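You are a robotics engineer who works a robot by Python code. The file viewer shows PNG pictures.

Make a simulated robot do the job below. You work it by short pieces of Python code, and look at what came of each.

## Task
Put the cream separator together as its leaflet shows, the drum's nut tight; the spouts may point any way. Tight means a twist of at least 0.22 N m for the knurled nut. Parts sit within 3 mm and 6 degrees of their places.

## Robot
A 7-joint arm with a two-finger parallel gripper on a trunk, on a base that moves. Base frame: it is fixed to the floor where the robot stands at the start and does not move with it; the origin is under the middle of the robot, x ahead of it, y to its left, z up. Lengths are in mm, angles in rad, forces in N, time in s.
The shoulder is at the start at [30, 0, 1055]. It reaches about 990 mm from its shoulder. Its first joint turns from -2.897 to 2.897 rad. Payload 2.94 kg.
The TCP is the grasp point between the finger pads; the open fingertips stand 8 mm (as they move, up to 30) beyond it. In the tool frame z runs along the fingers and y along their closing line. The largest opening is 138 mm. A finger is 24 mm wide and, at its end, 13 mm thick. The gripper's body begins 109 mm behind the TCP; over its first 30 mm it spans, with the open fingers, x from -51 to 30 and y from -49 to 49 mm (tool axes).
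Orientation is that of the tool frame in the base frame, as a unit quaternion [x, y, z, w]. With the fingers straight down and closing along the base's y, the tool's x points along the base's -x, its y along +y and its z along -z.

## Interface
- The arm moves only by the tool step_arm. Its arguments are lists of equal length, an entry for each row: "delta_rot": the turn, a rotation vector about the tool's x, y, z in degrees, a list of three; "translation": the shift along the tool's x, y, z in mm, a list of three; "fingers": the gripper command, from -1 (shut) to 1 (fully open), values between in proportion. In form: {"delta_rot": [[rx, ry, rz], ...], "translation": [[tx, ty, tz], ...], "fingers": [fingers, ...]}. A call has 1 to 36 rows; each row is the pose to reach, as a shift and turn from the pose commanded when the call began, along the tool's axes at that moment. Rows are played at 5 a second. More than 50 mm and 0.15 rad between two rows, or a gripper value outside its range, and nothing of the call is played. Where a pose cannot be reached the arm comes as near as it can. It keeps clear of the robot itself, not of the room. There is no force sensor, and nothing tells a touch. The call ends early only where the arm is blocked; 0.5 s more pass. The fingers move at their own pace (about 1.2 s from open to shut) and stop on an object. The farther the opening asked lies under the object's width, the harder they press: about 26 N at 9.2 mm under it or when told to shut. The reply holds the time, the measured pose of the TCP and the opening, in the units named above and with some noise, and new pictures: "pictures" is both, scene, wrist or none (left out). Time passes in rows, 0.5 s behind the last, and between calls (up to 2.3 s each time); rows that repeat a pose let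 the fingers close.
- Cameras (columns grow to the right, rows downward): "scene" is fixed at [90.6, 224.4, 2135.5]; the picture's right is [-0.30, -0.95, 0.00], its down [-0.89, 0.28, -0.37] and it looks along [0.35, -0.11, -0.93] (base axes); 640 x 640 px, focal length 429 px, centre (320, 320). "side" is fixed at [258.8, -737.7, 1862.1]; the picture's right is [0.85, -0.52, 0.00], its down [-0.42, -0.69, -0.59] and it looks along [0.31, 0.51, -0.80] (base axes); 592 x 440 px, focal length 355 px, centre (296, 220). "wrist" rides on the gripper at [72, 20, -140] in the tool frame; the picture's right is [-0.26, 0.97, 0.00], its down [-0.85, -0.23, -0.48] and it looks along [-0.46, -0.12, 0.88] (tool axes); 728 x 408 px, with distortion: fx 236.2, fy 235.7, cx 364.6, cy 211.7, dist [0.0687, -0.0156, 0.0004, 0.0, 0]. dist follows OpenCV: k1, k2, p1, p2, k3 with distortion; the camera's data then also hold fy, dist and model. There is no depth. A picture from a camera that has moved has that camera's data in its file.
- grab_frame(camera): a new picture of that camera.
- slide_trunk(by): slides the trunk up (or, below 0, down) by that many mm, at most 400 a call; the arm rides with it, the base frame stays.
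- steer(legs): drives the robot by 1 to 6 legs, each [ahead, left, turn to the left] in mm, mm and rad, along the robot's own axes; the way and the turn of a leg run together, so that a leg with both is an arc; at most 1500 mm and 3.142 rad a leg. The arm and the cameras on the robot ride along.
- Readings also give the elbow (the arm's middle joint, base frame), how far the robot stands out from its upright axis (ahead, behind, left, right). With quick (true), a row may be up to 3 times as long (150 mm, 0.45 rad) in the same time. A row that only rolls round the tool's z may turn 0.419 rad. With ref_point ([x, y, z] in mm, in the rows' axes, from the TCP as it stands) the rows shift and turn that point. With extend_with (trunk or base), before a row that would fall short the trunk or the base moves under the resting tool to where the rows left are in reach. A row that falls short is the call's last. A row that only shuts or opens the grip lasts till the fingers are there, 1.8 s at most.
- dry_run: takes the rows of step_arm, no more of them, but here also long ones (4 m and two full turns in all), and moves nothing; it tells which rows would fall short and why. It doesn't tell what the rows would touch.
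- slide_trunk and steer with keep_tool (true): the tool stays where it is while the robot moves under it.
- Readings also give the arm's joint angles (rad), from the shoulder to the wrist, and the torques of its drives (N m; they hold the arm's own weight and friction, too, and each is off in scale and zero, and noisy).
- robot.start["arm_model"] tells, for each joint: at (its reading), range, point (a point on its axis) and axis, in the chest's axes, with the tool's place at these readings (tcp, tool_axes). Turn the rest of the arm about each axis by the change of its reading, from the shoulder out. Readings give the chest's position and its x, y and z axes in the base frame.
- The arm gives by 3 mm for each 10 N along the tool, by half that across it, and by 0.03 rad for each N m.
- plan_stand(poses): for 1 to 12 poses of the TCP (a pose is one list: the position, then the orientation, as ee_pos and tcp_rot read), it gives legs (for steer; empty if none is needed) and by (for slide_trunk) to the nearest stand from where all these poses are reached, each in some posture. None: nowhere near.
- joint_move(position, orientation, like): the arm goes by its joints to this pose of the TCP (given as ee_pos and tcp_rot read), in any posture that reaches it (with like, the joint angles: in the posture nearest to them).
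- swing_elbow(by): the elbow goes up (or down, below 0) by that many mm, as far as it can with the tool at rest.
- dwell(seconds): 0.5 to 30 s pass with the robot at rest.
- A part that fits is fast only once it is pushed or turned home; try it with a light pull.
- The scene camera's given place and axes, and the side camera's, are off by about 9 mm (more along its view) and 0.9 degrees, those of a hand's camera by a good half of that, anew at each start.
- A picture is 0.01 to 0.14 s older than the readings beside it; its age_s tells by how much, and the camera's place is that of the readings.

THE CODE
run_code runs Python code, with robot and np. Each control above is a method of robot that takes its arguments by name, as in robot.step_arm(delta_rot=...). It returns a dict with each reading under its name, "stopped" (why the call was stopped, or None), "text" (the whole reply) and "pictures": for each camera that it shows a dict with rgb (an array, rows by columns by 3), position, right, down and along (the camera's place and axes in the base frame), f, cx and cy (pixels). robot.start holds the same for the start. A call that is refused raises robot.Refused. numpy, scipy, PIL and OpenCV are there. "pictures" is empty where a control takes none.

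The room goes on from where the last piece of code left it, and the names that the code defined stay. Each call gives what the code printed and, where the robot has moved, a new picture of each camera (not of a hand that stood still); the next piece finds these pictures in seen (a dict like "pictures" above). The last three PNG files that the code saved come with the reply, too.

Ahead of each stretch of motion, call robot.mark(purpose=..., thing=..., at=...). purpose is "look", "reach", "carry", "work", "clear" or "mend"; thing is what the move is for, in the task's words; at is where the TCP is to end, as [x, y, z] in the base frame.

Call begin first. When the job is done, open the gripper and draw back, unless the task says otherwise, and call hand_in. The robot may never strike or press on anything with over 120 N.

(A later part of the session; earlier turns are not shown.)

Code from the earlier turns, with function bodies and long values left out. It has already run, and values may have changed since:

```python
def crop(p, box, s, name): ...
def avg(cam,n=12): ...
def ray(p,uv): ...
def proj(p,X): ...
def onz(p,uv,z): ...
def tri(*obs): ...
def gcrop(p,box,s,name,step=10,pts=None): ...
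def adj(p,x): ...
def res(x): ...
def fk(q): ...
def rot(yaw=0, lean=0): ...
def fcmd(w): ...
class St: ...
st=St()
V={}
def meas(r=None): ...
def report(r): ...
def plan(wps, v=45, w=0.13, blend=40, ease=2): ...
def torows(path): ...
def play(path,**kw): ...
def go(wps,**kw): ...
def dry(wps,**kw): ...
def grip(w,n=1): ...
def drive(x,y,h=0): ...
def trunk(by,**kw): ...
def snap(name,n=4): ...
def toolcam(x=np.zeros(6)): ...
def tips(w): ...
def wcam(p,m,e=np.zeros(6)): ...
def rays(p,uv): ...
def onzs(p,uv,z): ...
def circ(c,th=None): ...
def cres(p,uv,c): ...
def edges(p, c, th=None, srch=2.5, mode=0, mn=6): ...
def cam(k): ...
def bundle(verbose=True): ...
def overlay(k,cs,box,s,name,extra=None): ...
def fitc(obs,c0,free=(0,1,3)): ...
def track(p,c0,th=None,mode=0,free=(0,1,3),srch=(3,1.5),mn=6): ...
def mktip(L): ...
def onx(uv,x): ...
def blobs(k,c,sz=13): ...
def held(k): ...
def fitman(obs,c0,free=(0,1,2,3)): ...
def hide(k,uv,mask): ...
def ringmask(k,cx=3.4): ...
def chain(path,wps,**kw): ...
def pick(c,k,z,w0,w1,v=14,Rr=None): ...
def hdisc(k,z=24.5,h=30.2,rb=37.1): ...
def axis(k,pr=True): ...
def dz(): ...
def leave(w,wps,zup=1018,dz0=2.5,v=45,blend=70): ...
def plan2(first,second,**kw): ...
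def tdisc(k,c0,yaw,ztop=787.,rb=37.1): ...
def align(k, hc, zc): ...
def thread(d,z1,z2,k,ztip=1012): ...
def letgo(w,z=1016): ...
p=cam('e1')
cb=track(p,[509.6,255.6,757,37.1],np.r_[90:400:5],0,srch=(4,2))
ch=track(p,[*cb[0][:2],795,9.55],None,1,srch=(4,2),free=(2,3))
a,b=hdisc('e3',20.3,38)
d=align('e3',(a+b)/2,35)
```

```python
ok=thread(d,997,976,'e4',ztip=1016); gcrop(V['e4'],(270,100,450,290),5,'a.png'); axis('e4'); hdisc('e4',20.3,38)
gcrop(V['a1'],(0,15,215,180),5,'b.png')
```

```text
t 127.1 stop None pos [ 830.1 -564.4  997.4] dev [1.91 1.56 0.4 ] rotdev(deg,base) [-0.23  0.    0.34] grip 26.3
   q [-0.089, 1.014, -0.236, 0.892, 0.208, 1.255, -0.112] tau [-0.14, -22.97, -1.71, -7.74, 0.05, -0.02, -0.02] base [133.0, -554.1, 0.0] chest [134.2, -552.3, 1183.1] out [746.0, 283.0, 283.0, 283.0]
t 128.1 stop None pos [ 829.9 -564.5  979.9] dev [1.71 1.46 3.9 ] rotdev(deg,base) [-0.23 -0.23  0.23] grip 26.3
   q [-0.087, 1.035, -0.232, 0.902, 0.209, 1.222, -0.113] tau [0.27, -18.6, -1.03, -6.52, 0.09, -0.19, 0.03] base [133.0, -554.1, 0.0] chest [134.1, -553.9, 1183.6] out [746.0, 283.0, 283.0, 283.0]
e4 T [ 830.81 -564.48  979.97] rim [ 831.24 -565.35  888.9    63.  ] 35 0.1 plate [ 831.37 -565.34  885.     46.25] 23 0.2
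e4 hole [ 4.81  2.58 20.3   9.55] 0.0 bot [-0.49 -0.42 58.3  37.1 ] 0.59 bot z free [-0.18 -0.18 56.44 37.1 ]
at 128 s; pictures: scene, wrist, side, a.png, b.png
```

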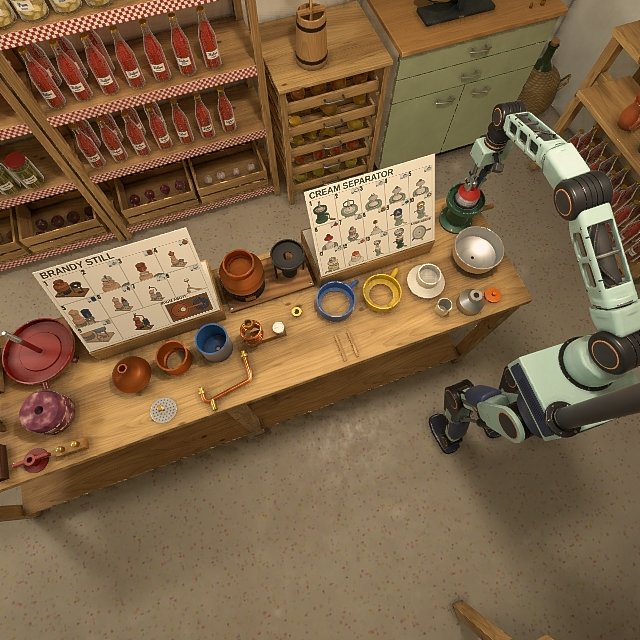

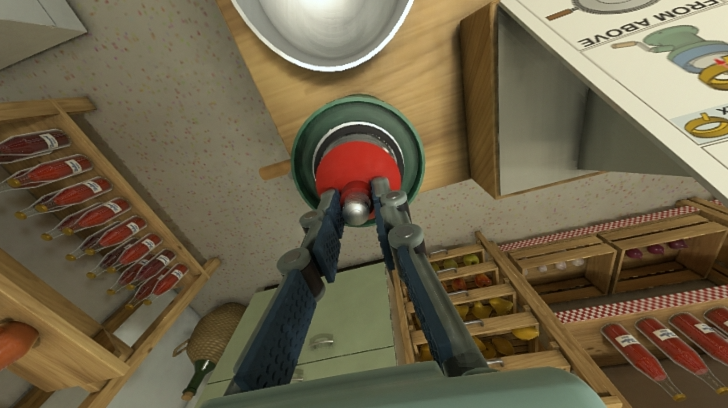

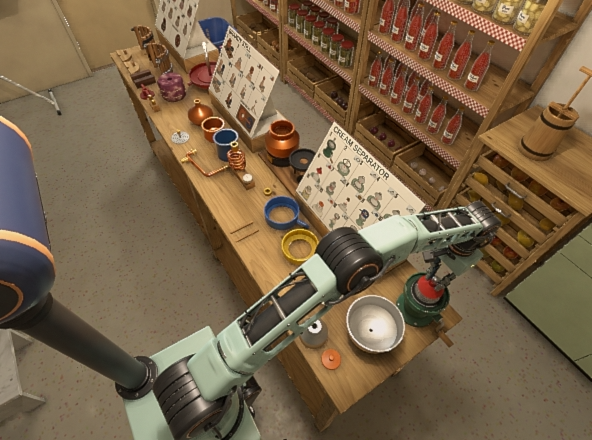

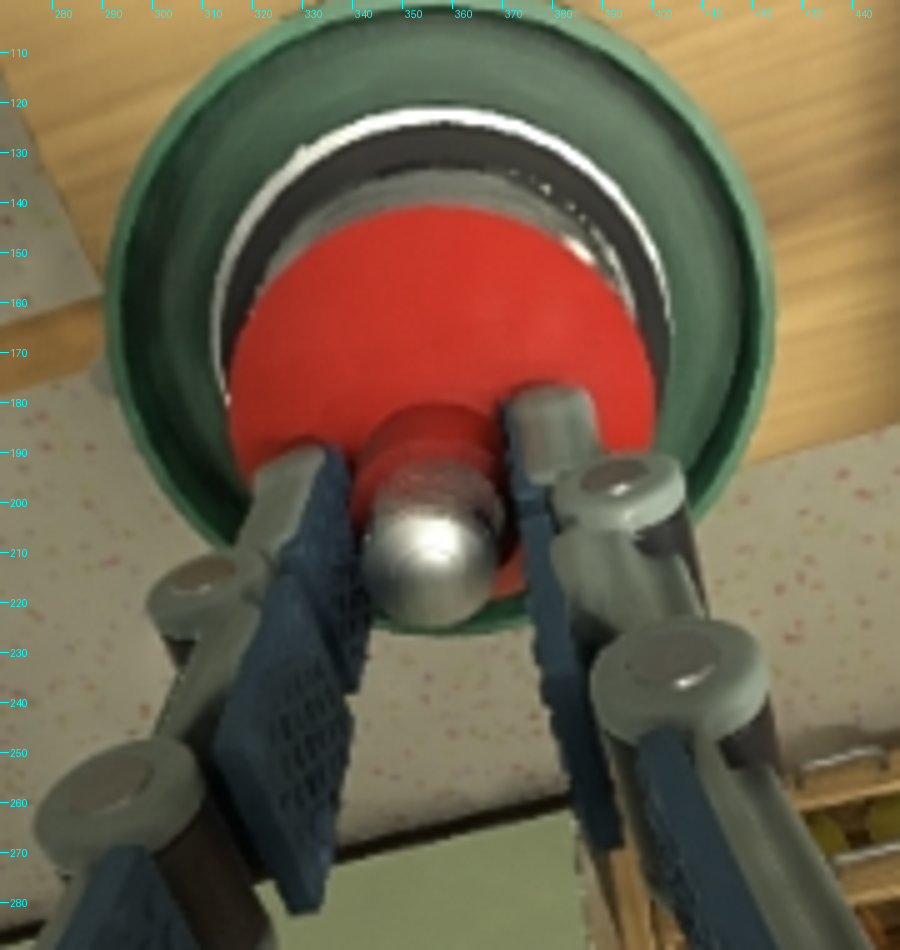

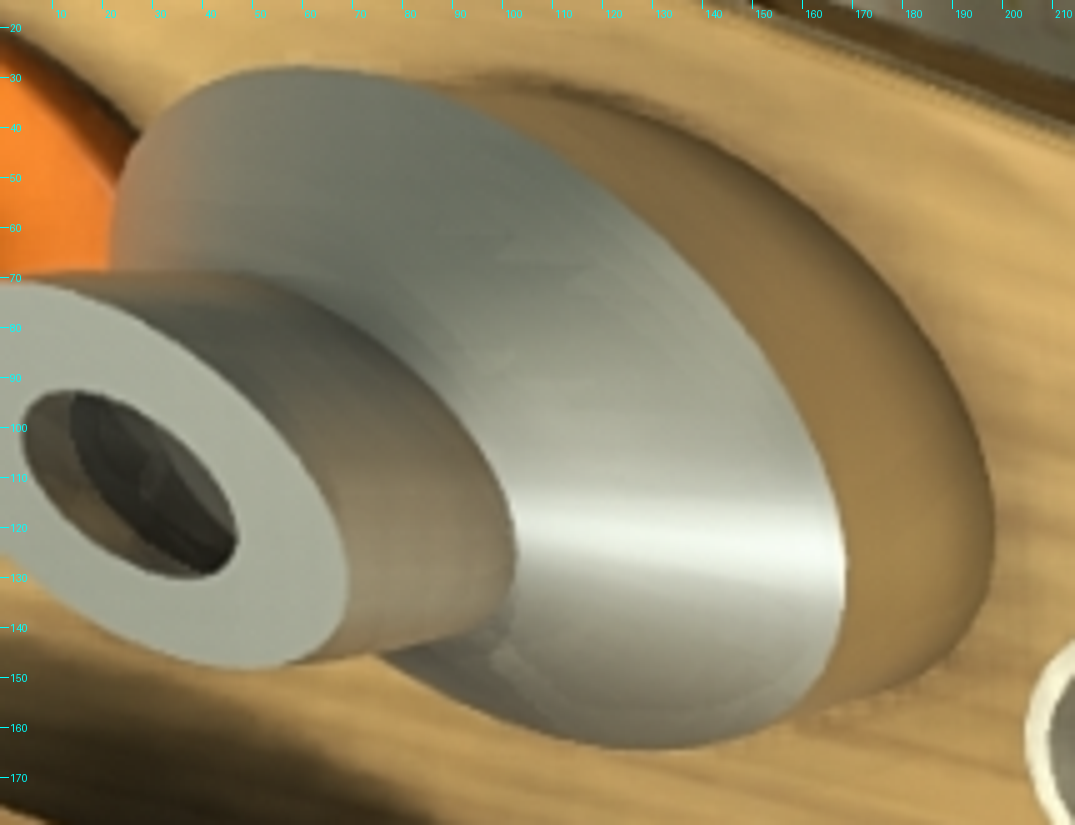

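```python
a=lambda L:[(0+x/5-.5,15+y/5-.5) for x,y in L]
b=lambda L:[(x/4-.5,y/4-.5) for x,y in L]
M={'hhole':(a([(22,435),(75,390),(238,535),(190,578),(90,540),(170,430)]),b([(192,192),(215,172),(303,235),(278,255),(225,232),(268,190)])),
'htop':(a([(10,282),(180,355),(300,480),(348,580),(310,655),(240,669),(80,620)]),b([(130,160),(170,123),(260,150),(340,220),(360,272),(320,297),(220,262)])),
'hneck':(a([(240,273),(400,345),(490,460),(517,560),(480,630)]),b([(220,92),(300,110),(380,190),(400,240)])),
'hsh':(a([(110,220),(180,95),(300,66),(500,120),(700,270),(820,460),(846,580),(800,712),(660,748),(480,707)]),b([(104,30),(400,20),(510,150),(548,255),(470,315)])),
'hbot':(a([(560,95),(750,165),(900,310),(993,520),(950,650)]),b([(490,20),(570,120),(595,205)]))}
HO={}
for n,(u1,u2) in M.items():
    c,e=fitman([('a1',u1),('l1',u2)],[499,-467,{'hhole':833,'htop':833,'hneck':815,'hsh':785,'hbot':757}[n],{'hhole':9.5,'htop':20,'hneck':20,'hsh':44,'hbot':44}[n]]); print(n,c,e); HO[n]=c
for n,(u1,u2) in M.items():
    c,e=fitman([('a1',u1)],[*HO['hhole'][:2],*HO[n][2:]],(2,3)); print(n,c,e)
```

```text
hhole [ 499.08 -467.06  833.52    9.85] 0.3924394096911638
htop [ 499.27 -466.    834.37   19.73] 0.7442603124991657
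hneck [ 497.66 -464.07  817.65   21.27] 1.0645403012704622
hsh [ 498.9  -467.63  790.28   44.01] 1.1471415156349127
hbot [ 498.09 -465.74  758.67   44.69] 0.35095868895253773
hhole [ 499.08 -467.06  833.56    9.87] 0.10255298321019389
htop [ 499.08 -467.06  834.59   20.11] 0.8978866302861089
hneck [ 499.08 -467.06  814.66   21.65] 0.796129965001197
hsh [ 499.08 -467.06  791.01   44.02] 0.7157089924572789
hbot [ 499.08 -467.06  757.54   45.36] 0.39955450334956566
at 128 s; pictures: none, as the robot has not moved
```

```python
robot.mark(purpose='clear',thing='red top disc',at=[831,-565,1020])
play(letgo(46,1018)); snap('e5'); gcrop(V['e5'],(290,90,430,230),5,'a.png')
robot.mark(purpose='reach',thing='drum hood',at=[499,-467,850])
go([((700,-545,1022),rot(4),55),((510,-470,950),rot(12),62),((498,-468,890),rot(12),62)],blend=70)
snap('h1'); gcrop(V['h1'],(280,90,440,250),5,'b.png')
p=cam('h1'); print(p['T'])
ha=track(p,[499,-467,833.5,9.85],np.r_[100:281:5],1,srch=(4,2)); hb=track(p,[499,-467,833.5,20],np.r_[0:360:6],-1,srch=(4,2),mn=3); hc=track(p,[499,-467,790.5,44.3],np.r_[100:290:4],0,srch=(4,2),mn=3)
print(ha[::2],hb[::2],hc[::2])
```

```text
t 129.6 stop None pos [ 829.7 -565.2 1019.4] dev [1.51 0.76 1.4 ] rotdev(deg,base) [-0.23 -0.11  0.23] grip 45.9
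   q [-0.084, 0.997, -0.234, 0.86, 0.199, 1.3, -0.106] tau [0.01, -22.07, -1.64, -8.31, 0.06, 0.09, 0.02] base [133.0, -554.1, 0.0] chest [134.5, -553.3, 1183.1] out [747.0, 283.0, 283.0, 283.0]
t 132.3 stop None pos [ 496.7 -467.5  889.9] dev [-1.3  0.5 -0.1] rotdev(deg,base) [0.23 0.02 0.4 ] grip 61.9
   q [-0.356, 0.499, -0.117, 2.33, 0.188, 0.319, -0.141] tau [0.17, -12.29, -0.58, -3.39, 0.12, -0.04, 0.04] base [133.0, -554.1, 0.0] chest [135.7, -553.3, 1183.5] out [415.0, 283.0, 283.0, 283.0]
[ 496.82 -467.59  890.8 ]
(array([ 498.9 , -465.05,  833.5 ,    9.75]), np.float64(0.08165547763174309)) (array([ 498.69, -465.04,  833.5 ,   20.17]), np.float64(0.11779150809674843)) (array([ 498.82, -464.92,  790.5 ,   44.02]), np.float64(0.42709238561575047))
at 132 s; pictures: scene, wrist, side, a.png, b.png
```

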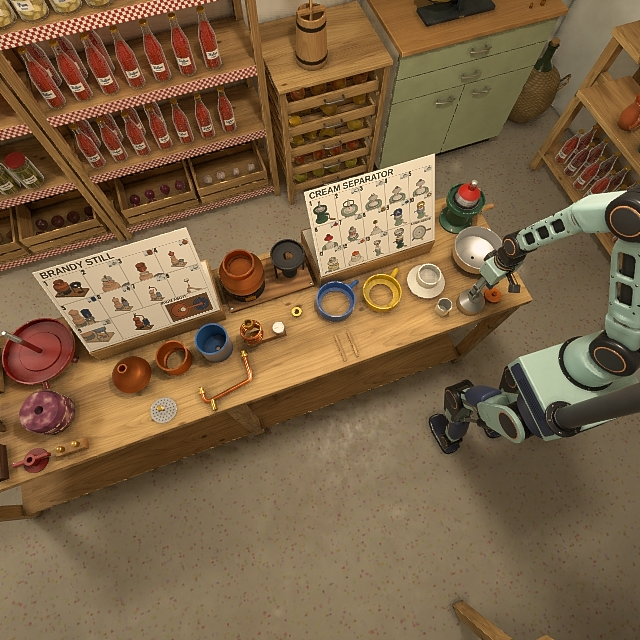

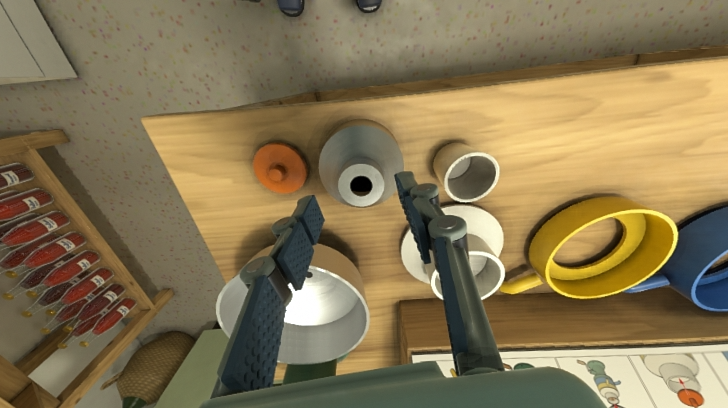

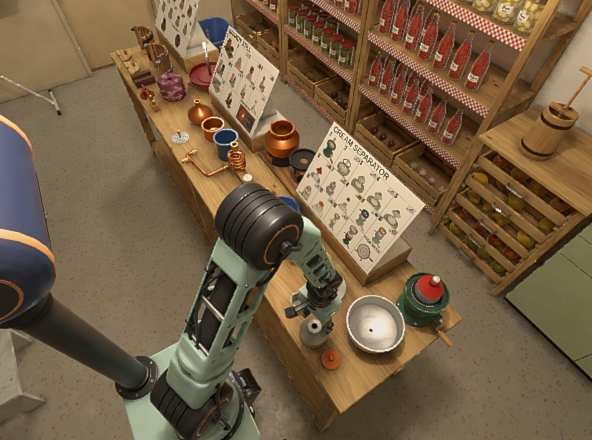

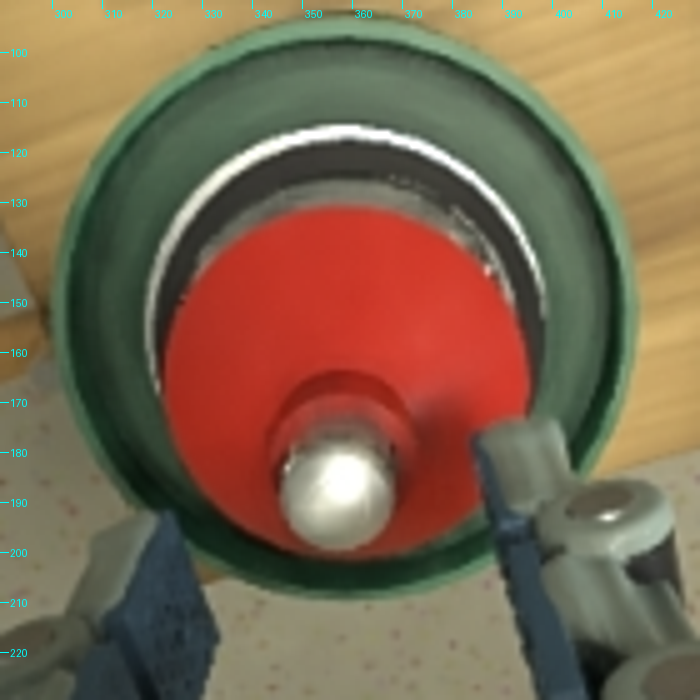

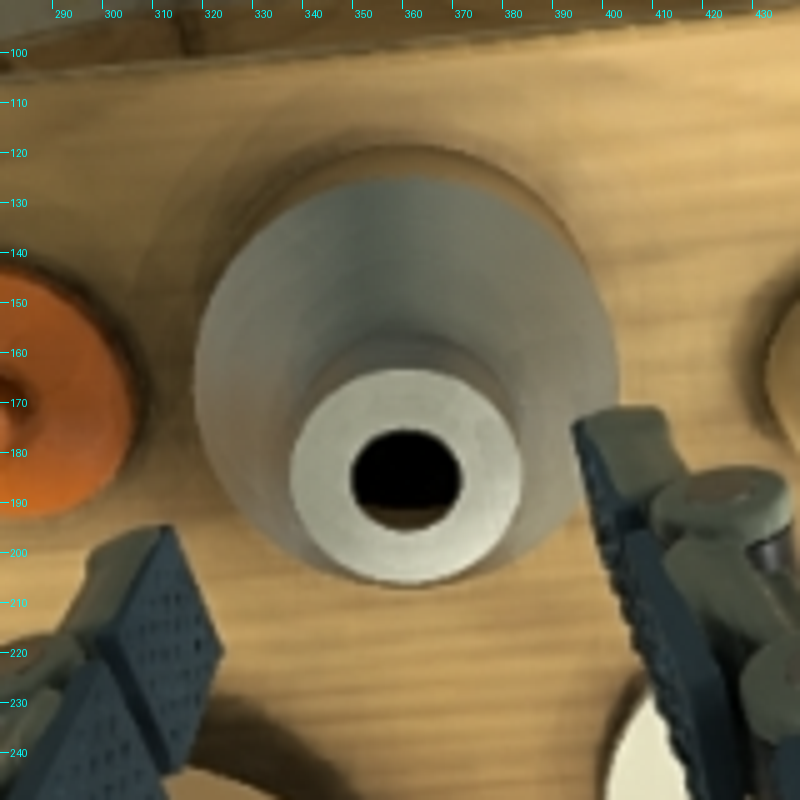

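```python
pick([498.8,-465.0],'h1',850,58,31,v=16)
snap('h2'); gcrop(V['h2'],(280,110,440,260),5,'a.png')
def hhood(k,z=16.5):
    q=held(k)
    a=track(q,[0,0,z,9.8],np.r_[-80:81:5],1,srch=(4,2),free=(0,1))
    t=track(q,[0,0,z,20.15],np.r_[-60:61:4,130:230:4],-1,srch=(3,2),free=(0,1,2),mn=2)
    b=track(q,[0,0,z+43,44.0],np.r_[-85:86:4],0,srch=(2,1.5),mn=2,free=(0,1))
    c=track(q,[0,0,z+77,44.3],np.r_[-40:41:3],0,srch=(2,1.5),mn=2,free=(0,1))
    print(k,'hole',a[0],round(a[2],2),'top',t[0],round(t[2],2),'shoulder',b[0],round(b[2],2),'bot',c[0],round(c[2],2)); return a[0],b[0],c[0]
hhood('h2')
wph=[((499,-466,950),rot(12),None),((640,-540,1088),rot(4),None),((830,-565,1088),rot(0),None),((830,-565,1078),None,None)]
dry(wph,blend=70,v=40)
```

```text
t 134.4 stop None pos [ 501.3 -464.1  850. ] dev [1.32 1.31 0.  ] rotdev(deg,base) [0.22 0.14 0.4 ] grip 41.1
   q [-0.325, 0.623, -0.073, 2.3, 0.208, 0.223, -0.155] tau [0.04, -13.57, -0.24, -2.8, 0.08, -0.02, 0.0] base [133.0, -554.1, 0.0] chest [135.8, -553.4, 1183.5] out [419.0, 283.0, 283.0, 283.0]
h2 hole [ 2.39 -0.28 16.5   9.8 ] 0.15 top [ 6.59  1.85  3.85 20.15] 0.8 shoulder [ 2.12 -0.62 59.5  44.  ] 0.32 bot [ 1.41 -1.45 93.5  44.3 ] 0.59
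every row is in reach
at 134 s; pictures: scene, wrist, side, a.png
```

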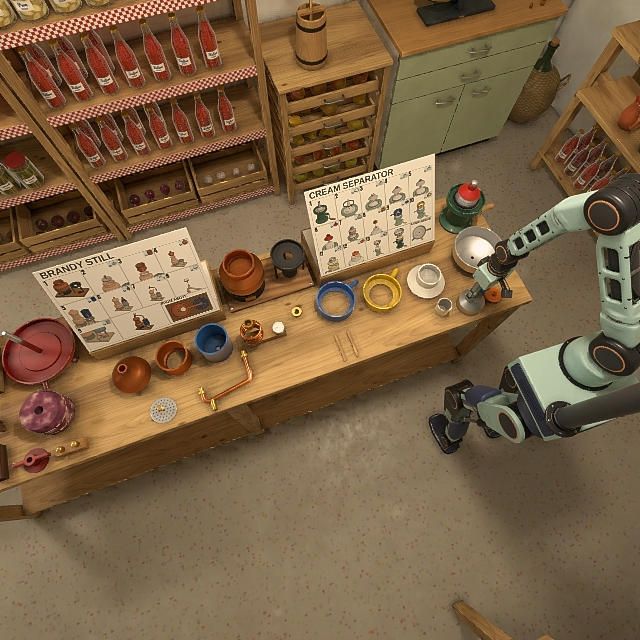

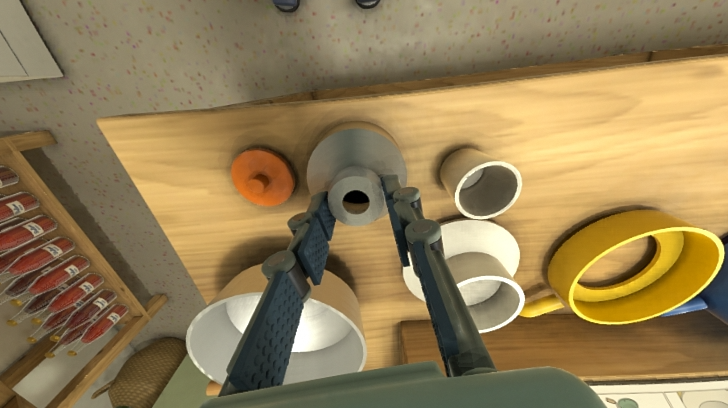

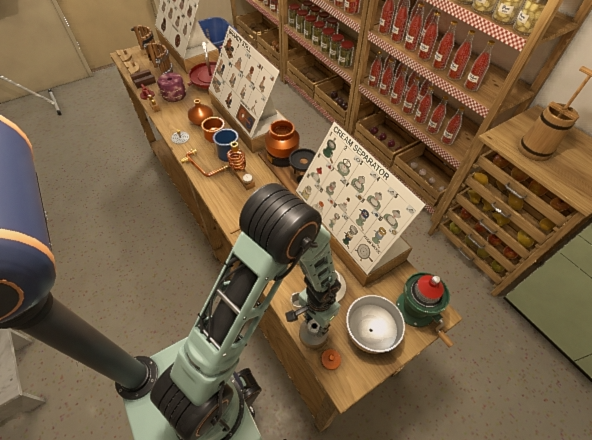

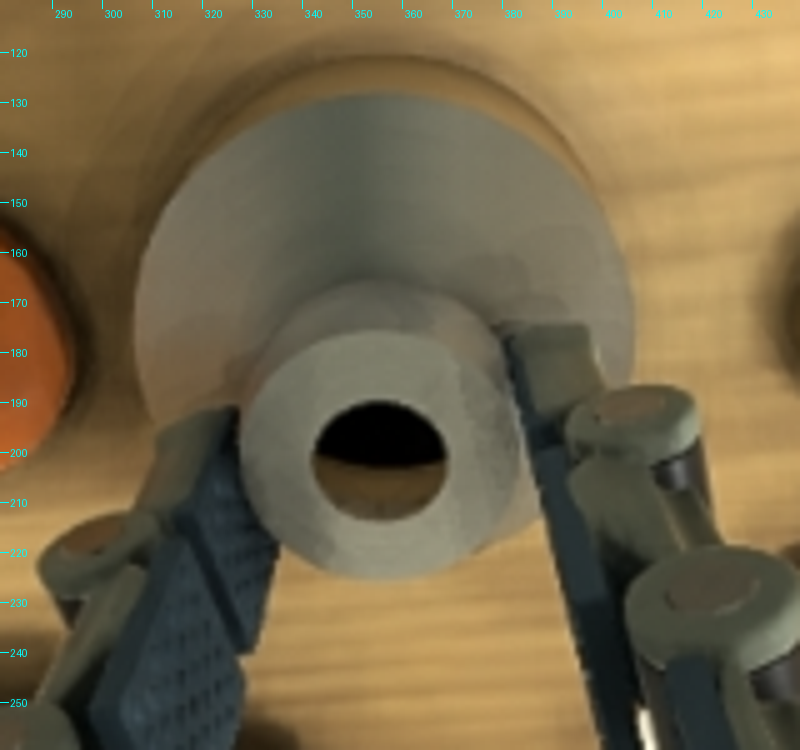

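```python
robot.mark(purpose='carry',thing='drum hood over the discs',at=[833,-565,982])
wph=[((500,-464,955),rot(12),None),((640,-540,1088),rot(4),None),((832,-565.5,1088),rot(0),None),((832,-565.5,1077),None,None)]
go(wph,blend=70,v=40)
snap('h3'); gcrop(V['h3'],(280,80,440,260),5.5,'a.png')
a,b,c=hhood('h3'); axis('h3')
```

```text
t 137.9 stop None pos [ 834.  -563.1 1077.4] dev [2.  2.4 0.4] rotdev(deg,base) [-0.11 -0.11  0.11] grip 41.1
   q [-0.079, 0.981, -0.253, 0.726, 0.211, 1.45, -0.094] tau [-0.31, -23.22, -1.61, -8.2, 0.04, -0.09, -0.02] base [132.9, -554.1, 0.0] chest [135.8, -553.5, 1183.4] out [749.0, 283.0, 283.0, 283.0]
h3 hole [ 2.64 -0.27 16.5   9.8 ] 0.14 top [ 2.45 -0.35 16.91 20.15] 0.46 shoulder [ 2.05 -0.5  59.5  44.  ] 0.42 bot [ 1.42  1.52 93.5  44.3 ] 0.73
h3 T [ 834.09 -563.16 1077.07] rim [ 831.12 -564.8   888.9    63.  ] 35 0.12 plate [ 831.23 -564.91  885.     46.25] 23 0.16
at 138 s; pictures: scene, wrist, side, a.png
```

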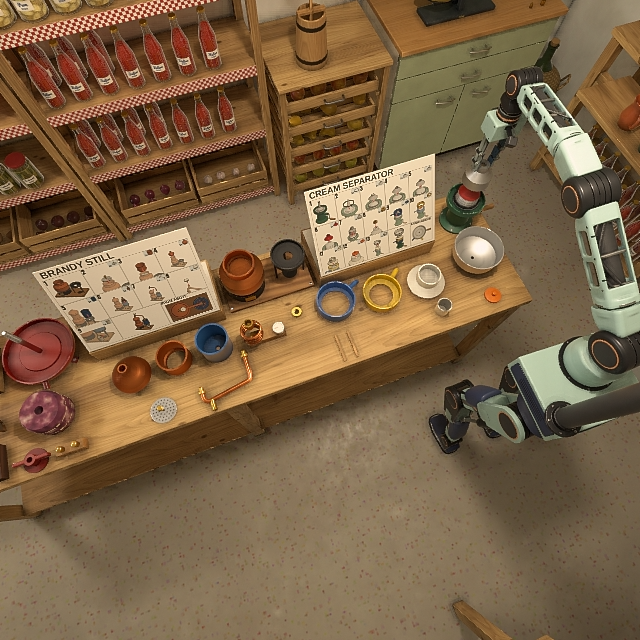

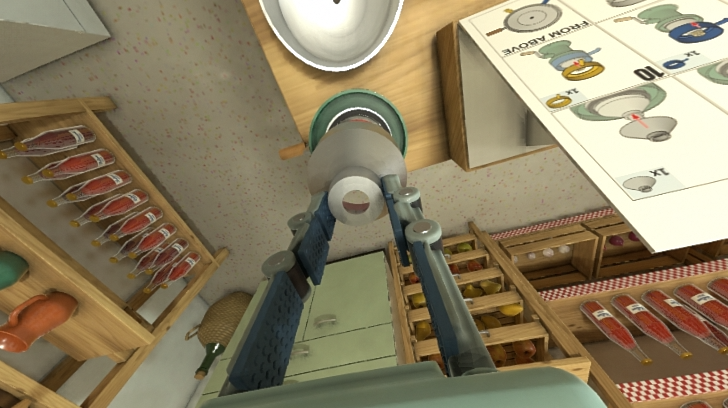

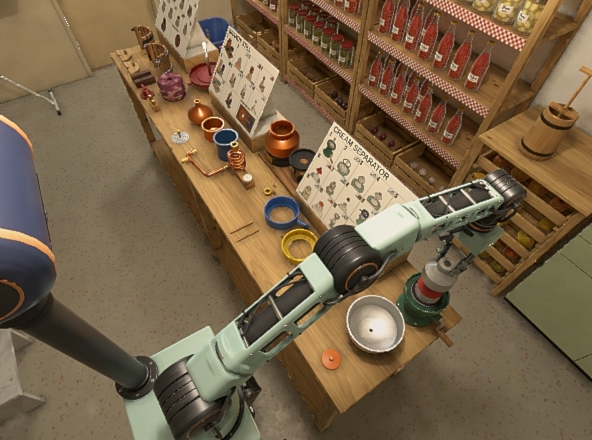

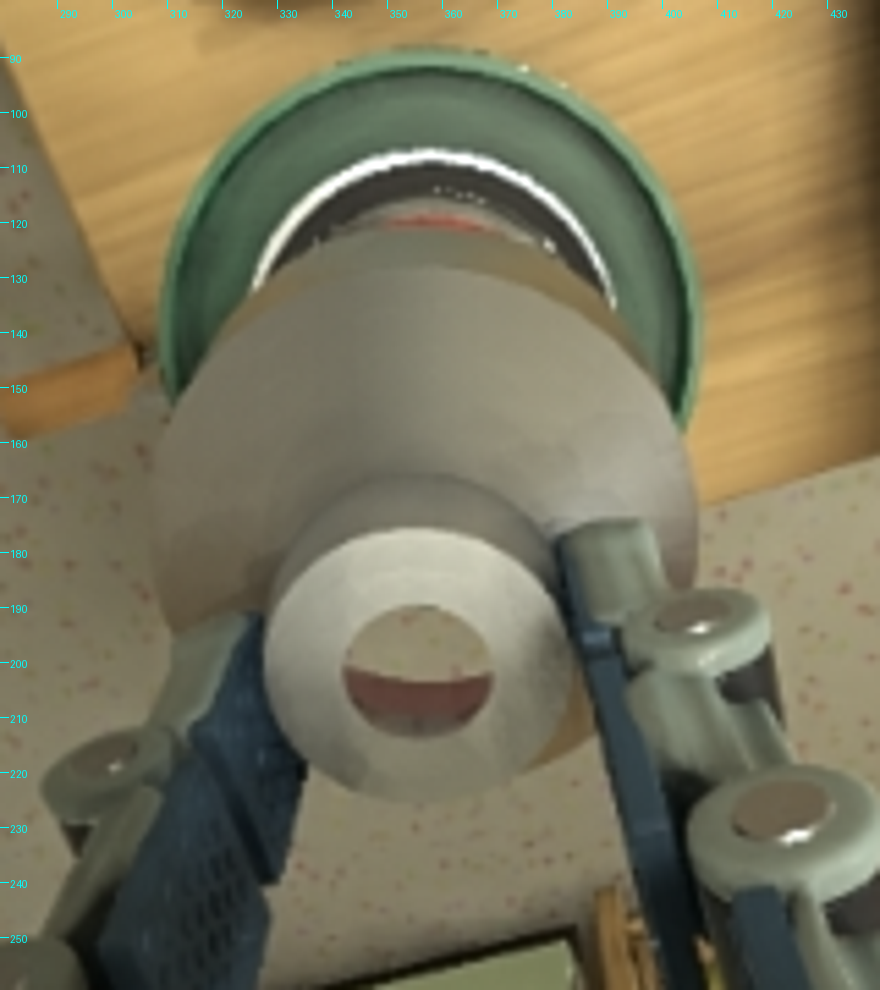

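```python
d=align('h3',(2.3,-.35),40); st.dz0=0
t=st.p+[d[0],d[1],0]
go([((t[0],t[1],1030),None,None),((t[0],t[1],1003),None,None)],v=[14,8],blend=2,ease=1)
snap('h4'); a,b,c=hhood('h4'); d=align('h4',(2.3,-.35),25)
if dz()<3 and np.linalg.norm(d)<2.5:
    t=st.p+[d[0]*.8,d[1]*.8,0]
    go([((t[0],t[1],997),None,None),((t[0],t[1],979.5),None,None)],v=5,blend=2,ease=1)
    snap('h5'); gcrop(V['h5'],(270,90,450,270),5.5,'a.png'); hhood('h5'); axis('h5')
```

```text
h3 T [ 834.09 -563.16 1077.07] rim [ 831.12 -564.8   888.9    63.  ] 35 0.12 plate [ 831.23 -564.91  885.     46.25] 23 0.16
shift [-0.75 -1.33]
t 140.0 stop None pos [ 833.8 -564.  1002.9] dev [ 2.55  2.83 -0.1 ] rotdev(deg,base) [-0.11 -0.23  0.11] grip 41.1
   q [-0.101, 1.026, -0.281, 0.853, 0.248, 1.286, -0.124] tau [0.2, -23.44, -1.8, -8.23, 0.06, 0.06, 0.03] base [133.0, -554.1, 0.0] chest [135.2, -552.6, 1182.9] out [750.0, 283.0, 283.0, 283.0]
h4 hole [ 2.5  -0.26 16.5   9.8 ] 0.11 top [ 4.27  0.6  11.07 20.15] 0.62 shoulder [ 2.14 -0.61 59.5  44.  ] 0.21 bot [ 0.08  0.52 93.5  44.3 ] 0.73
h4 T [ 834.36 -564.24 1003.14] rim [ 830.87 -564.67  888.9    63.  ] 35 0.13 plate [ 830.79 -564.6   885.     46.25] 23 0.23
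shift [-1.28  0.02]
t 141.5 stop None pos [ 833.2 -565.2  982.7] dev [2.97 1.61 3.2 ] rotdev(deg,base) [ 0.11 -0.11  0.23] grip 41.1
   q [-0.098, 1.044, -0.274, 0.88, 0.251, 1.241, -0.131] tau [0.55, -19.73, -1.29, -6.23, 0.15, -0.36, -0.03] base [133.0, -554.1, 0.0] chest [134.5, -553.0, 1182.1] out [749.0, 283.0, 283.0, 283.0]
h5 hole [ 2.56 -0.24 16.5   9.8 ] 0.16 top [ 2.5  -0.36 16.45 20.15] 0.41 shoulder [ 2.26 -0.48 59.5  44.  ] 0.3 bot [-3.36 -7.58 93.5  44.3 ] 0.06
h5 T [ 833.88 -565.37  982.95] rim [ 831.37 -564.74  888.9    63.  ] 35 0.11 plate [ 831.36 -564.99  885.     46.25] 23 0.32
at 142 s; pictures: scene, wrist, side, a.png
```

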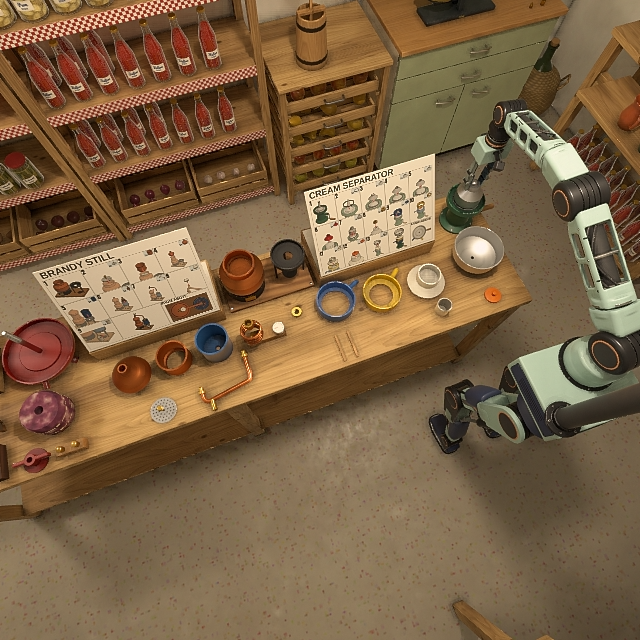

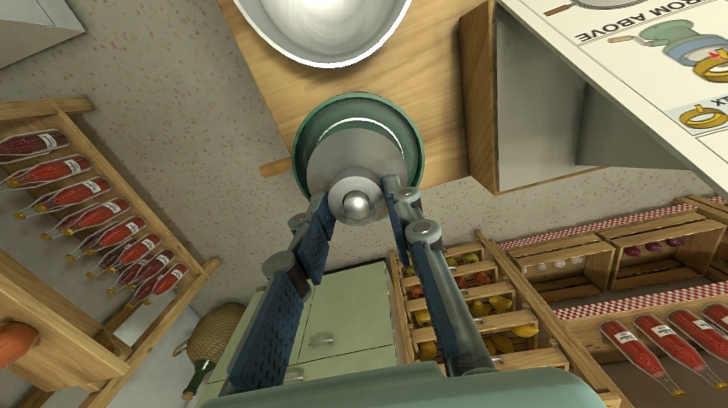

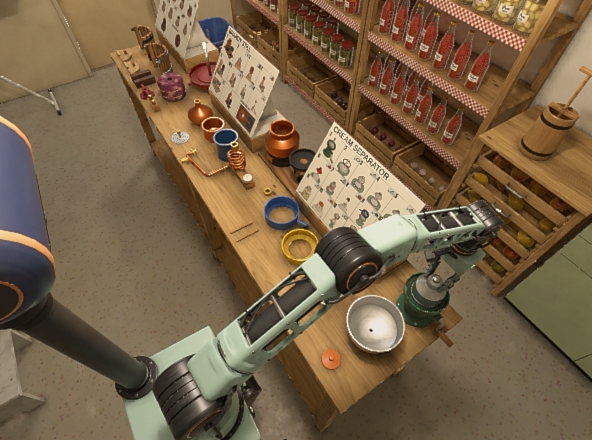

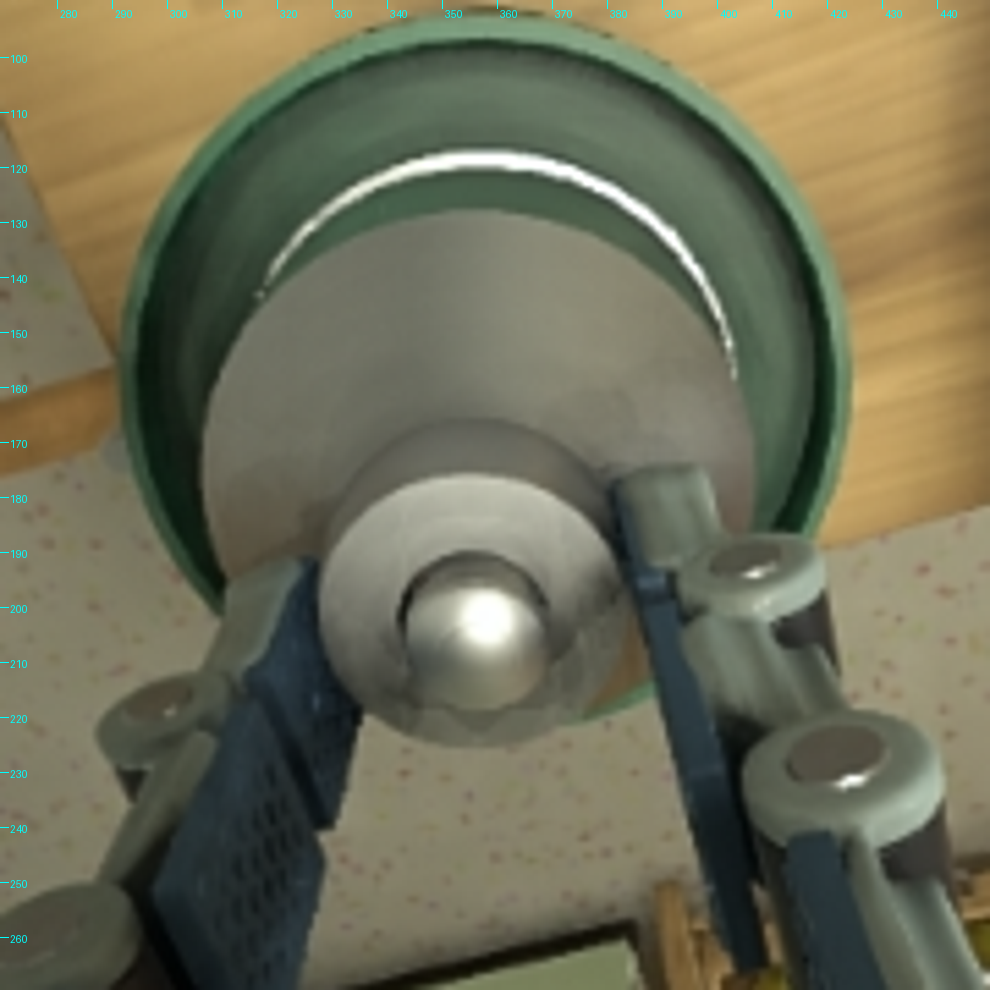

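```python
robot.mark(purpose='clear',thing='drum hood',at=[833,-565,1020])
play(letgo(58,1020)); snap('h6'); gcrop(V['h6'],(290,90,430,230),6,'a.png')
robot.mark(purpose='reach',thing='knurled nut',at=[648,114.5,790])
go([((680,-520,1025),rot(15),55),((650,-200,910),rot(55),52)],blend=110)
drive(124,-240)
snap('n1'); gcrop(V['n1'],(300,110,420,220),8,'b.png')
```

```text
t 142.9 stop None pos [ 832.5 -565.7 1018.7] dev [ 2.27  1.11 -1.3 ] rotdev(deg,base) [ 0.11 -0.23  0.11] grip 57.4
   q [-0.096, 1.004, -0.276, 0.848, 0.241, 1.309, -0.122] tau [0.2, -21.77, -1.77, -8.22, 0.06, 0.07, 0.0] base [133.0, -554.1, 0.0] chest [135.0, -552.9, 1181.9] out [748.0, 283.0, 283.0, 283.0]
t 146.1 stop None pos [ 652.  -197.8  910.9] dev [2.  2.2 0.9] rotdev(deg,base) [0.   0.   0.18] grip 51.7
   q [-0.648, 0.922, -0.026, 1.319, 0.026, 0.901, -0.351] tau [0.64, -21.22, 0.05, -6.81, 0.18, -0.09, -0.08] base [133.0, -554.1, 0.0] chest [135.0, -553.2, 1182.6] out [573.0, 283.0, 408.0, 283.0]
t 149.6 stop None pos [646.6 113.2 912.2] dev [0. 0. 0.] rotdev(deg,base) [0. 0. 0.] grip 51.7
   q [-0.648, 0.922, -0.026, 1.319, 0.028, 0.901, -0.351] tau [0.2, -20.94, -0.4, -6.73, 0.05, -0.04, -0.03] base [125.0, -238.0, -0.007] chest [128.3, -240.0, 1183.5] out [573.0, 283.0, 408.0, 283.0]
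at 150 s; pictures: scene, wrist, side, a.png, b.png
```

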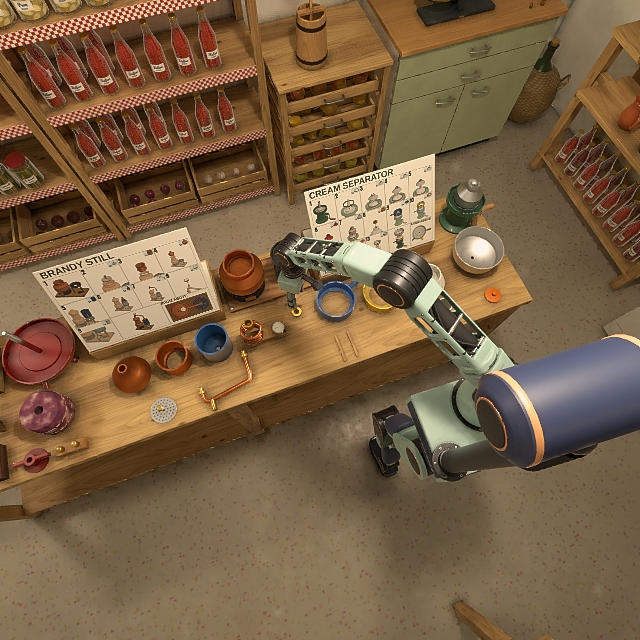

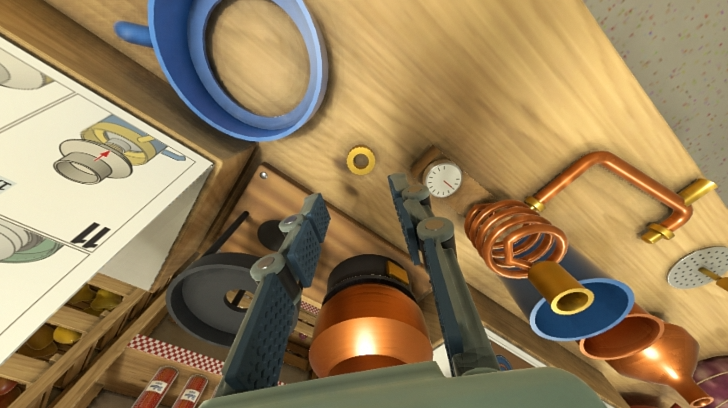

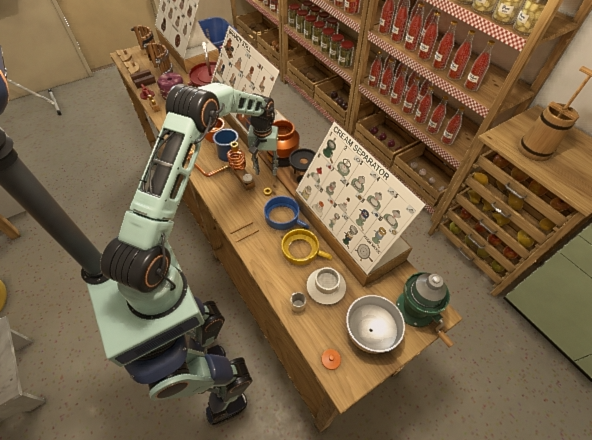

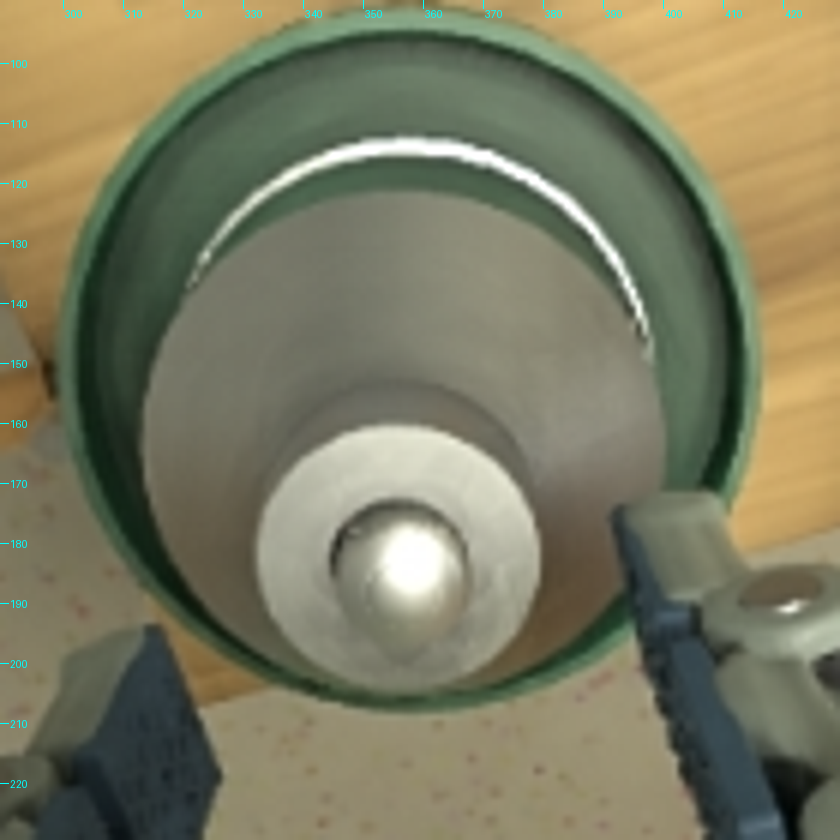

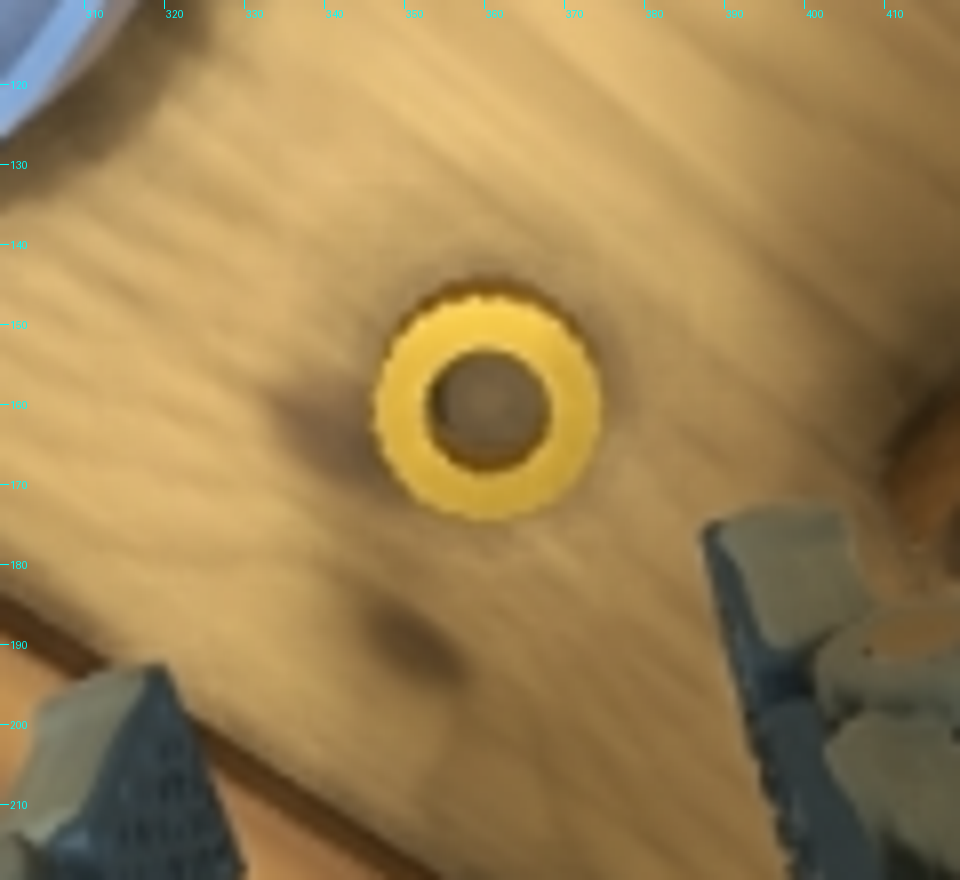

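```python
def tnut(k,c0,yaw,z=771.5):
    p=cam(k)
    a=track(p,[*c0,z,9.5],np.r_[0:360:6],1,srch=(4,2)); b=track(p,[*a[0][:2],z,18],np.r_[0:360:6],-1,srch=(3,2),mn=3)
    print(k,p['T'],a[::2],b[::2]); return (a[0][:2]+b[0][:2])/2,a,b
c,a1_,b1_=tnut('n1',[648,114.5],55); print(onzs(cam('n1'),[(412,166),(432,145)],757))
off=cam('n1')['T']-st.p
go([((c[0]-off[0],c[1]-off[1],822),rot(75),52)],v=28)
snap('n2'); gcrop(V['n2'],(300,120,420,230),8,'a.png')
c2,a2_,b2_=tnut('n2',c,75)
```

```text
n1 [647.47 112.2  911.96] (array([650.25, 116.6 , 771.5 ,   9.35]), np.float64(0.07498662351597057)) (array([650.14, 116.53, 771.5 ,  16.76]), np.float64(0.14336413221812414))
[[616.99 173.48 757.  ]
 [583.44 173.25 757.  ]]
t 151.2 stop None pos [650.3 117.3 819.7] dev [ 0.97 -0.26 -2.3 ] rotdev(deg,base) [-0.07  0.09 -0.11] grip 51.7
   q [-0.604, 1.105, 0.054, 1.251, -0.068, 0.789, -0.637] tau [-0.15, -21.74, 0.51, -6.07, 0.14, -0.06, 0.06] base [125.1, -237.8, -0.007] chest [128.6, -240.0, 1183.5] out [574.0, 283.0, 415.0, 283.0]
n2 [649.69 117.45 820.25] (array([649.59, 116.83, 771.5 ,   9.37]), np.float64(0.128551795118909)) (array([649.55, 116.84, 771.5 ,  16.78]), np.float64(0.18424160175811238))
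at 151 s; pictures: scene, wrist, side, a.png
```

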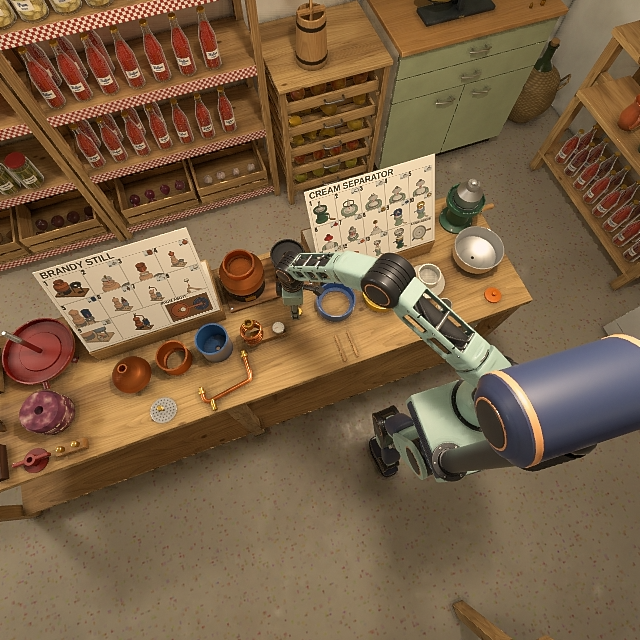

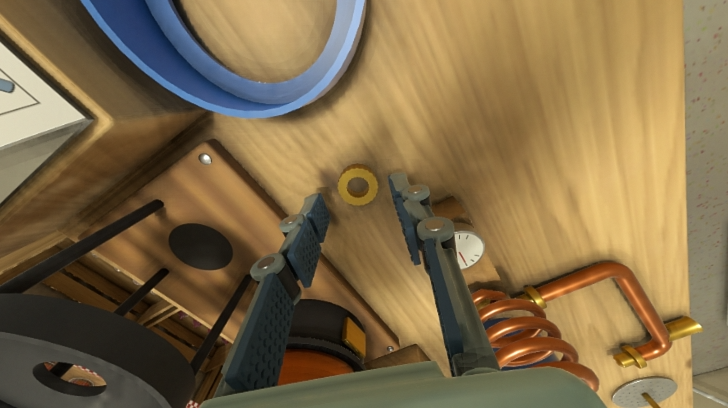

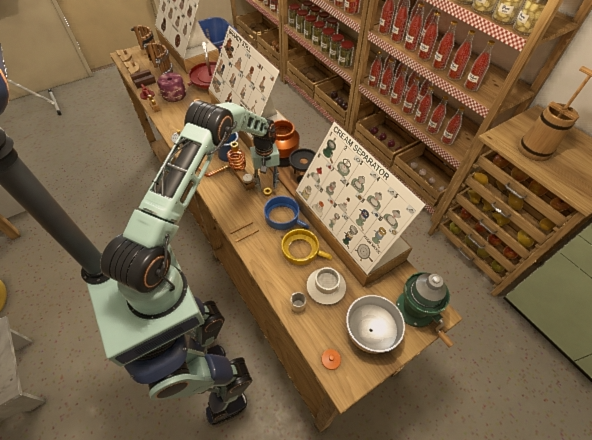

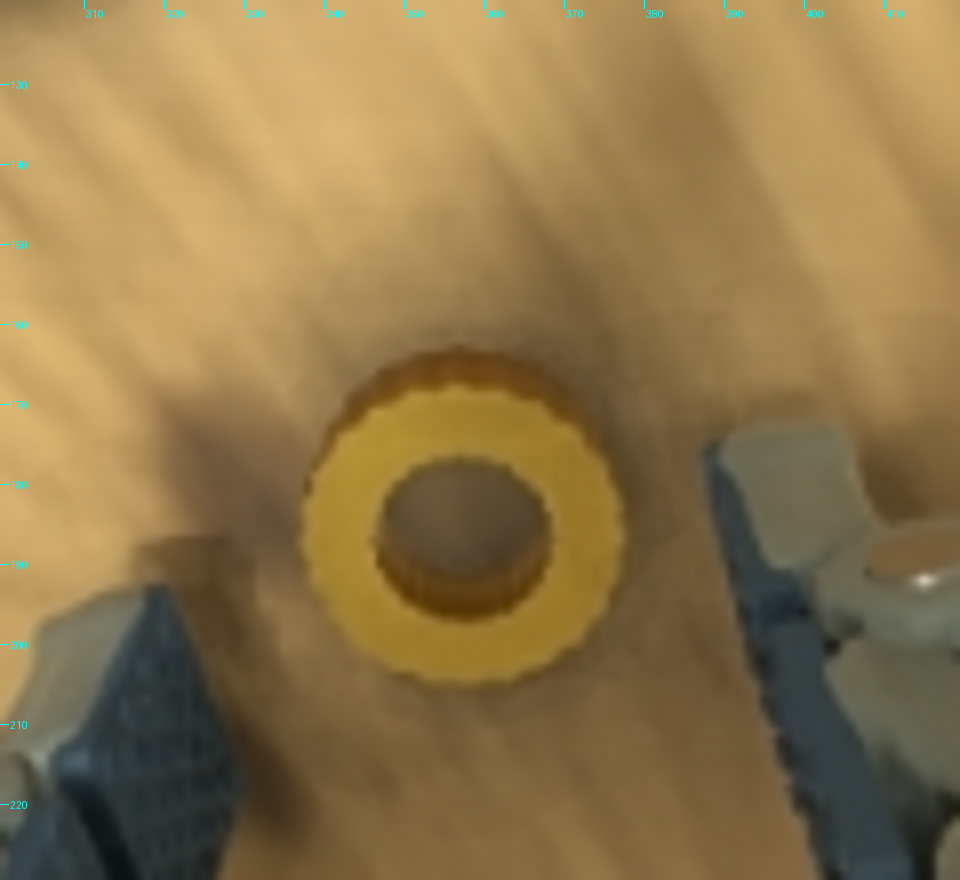

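```python
p=cam('n2')
for zt_ in (771.5,769,767):
    a=track(p,[*c2,zt_,9.5],np.r_[0:360:6],1,srch=(3,2))[0]; b=track(p,[*a[:2],zt_,17],np.r_[0:360:6],-1,srch=(3,2),mn=3)[0]
    bb=track(p,[*b[:2],zt_-12,b[3]],np.r_[215:300:3],1,srch=(2,1.5),mn=2,free=(2,))[0]
    a_=track(cam('n1'),[*c,zt_,9.5],np.r_[0:360:6],1,srch=(3,2))[0]
    print(a,b,bb,'n1',a_)
```

```text
[649.59 116.83 771.5    9.37] [649.55 116.84 771.5   16.78] [649.55 116.84 758.52  16.78] n1 [650.25 116.6  771.5    9.35]
[650.17 117.71 769.     9.5 ] [650.14 117.71 769.    17.01] [650.14 117.71 755.82  17.01] n1 [650.85 117.06 769.     9.44]
[650.64 118.41 767.     9.6 ] [650.61 118.41 767.    17.19] [650.61 118.41 753.69  17.19] n1 [651.32 117.43 767.     9.5 ]
at 151 s; pictures: none, as the robot has not moved
```

```python
robot.mark(purpose='reach',thing='knurled nut',at=[650,117.5,789.5])
pick([650.0,117.5],'n2',790,50,20,v=12)
snap('n3'); gcrop(V['n3'],(310,150,410,240),8,'a.png')
def hnut(k,z=20):
    q=held(k)
    a=track(q,[0,0,z,9.47],np.r_[0:360:6],1,srch=(4,2),mn=3); b=track(q,[*a[0][:2],z,16.95],np.r_[-55:56:4,125:236:4],0,srch=(2,1.5),mn=2)
    print(k,a[::2],b[::2]); return a[0],b[0]
hnut('n3')
```

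```text
t 153.1 stop None pos [648.9 118.2 789.6] dev [-0.73  0.58 -0.4 ] rotdev(deg,base) [ 0.09  0.07 -0.11] grip 33.3
   q [-0.604, 1.168, 0.054, 1.222, -0.072, 0.756, -0.634] tau [0.05, -21.22, 0.38, -5.96, 0.11, 0.12, -0.04] base [125.0, -237.7, -0.007] chest [128.3, -239.9, 1183.5] out [574.0, 283.0, 415.0, 283.0]
n3 (array([ 0.28, -0.58, 20.  ,  9.46]), np.float64(0.13214924416942223)) (array([ 0.31, -0.65, 20.  , 16.99]), np.float64(0.2115141688759241))
at 153 s; pictures: scene, wrist, side, a.png
```

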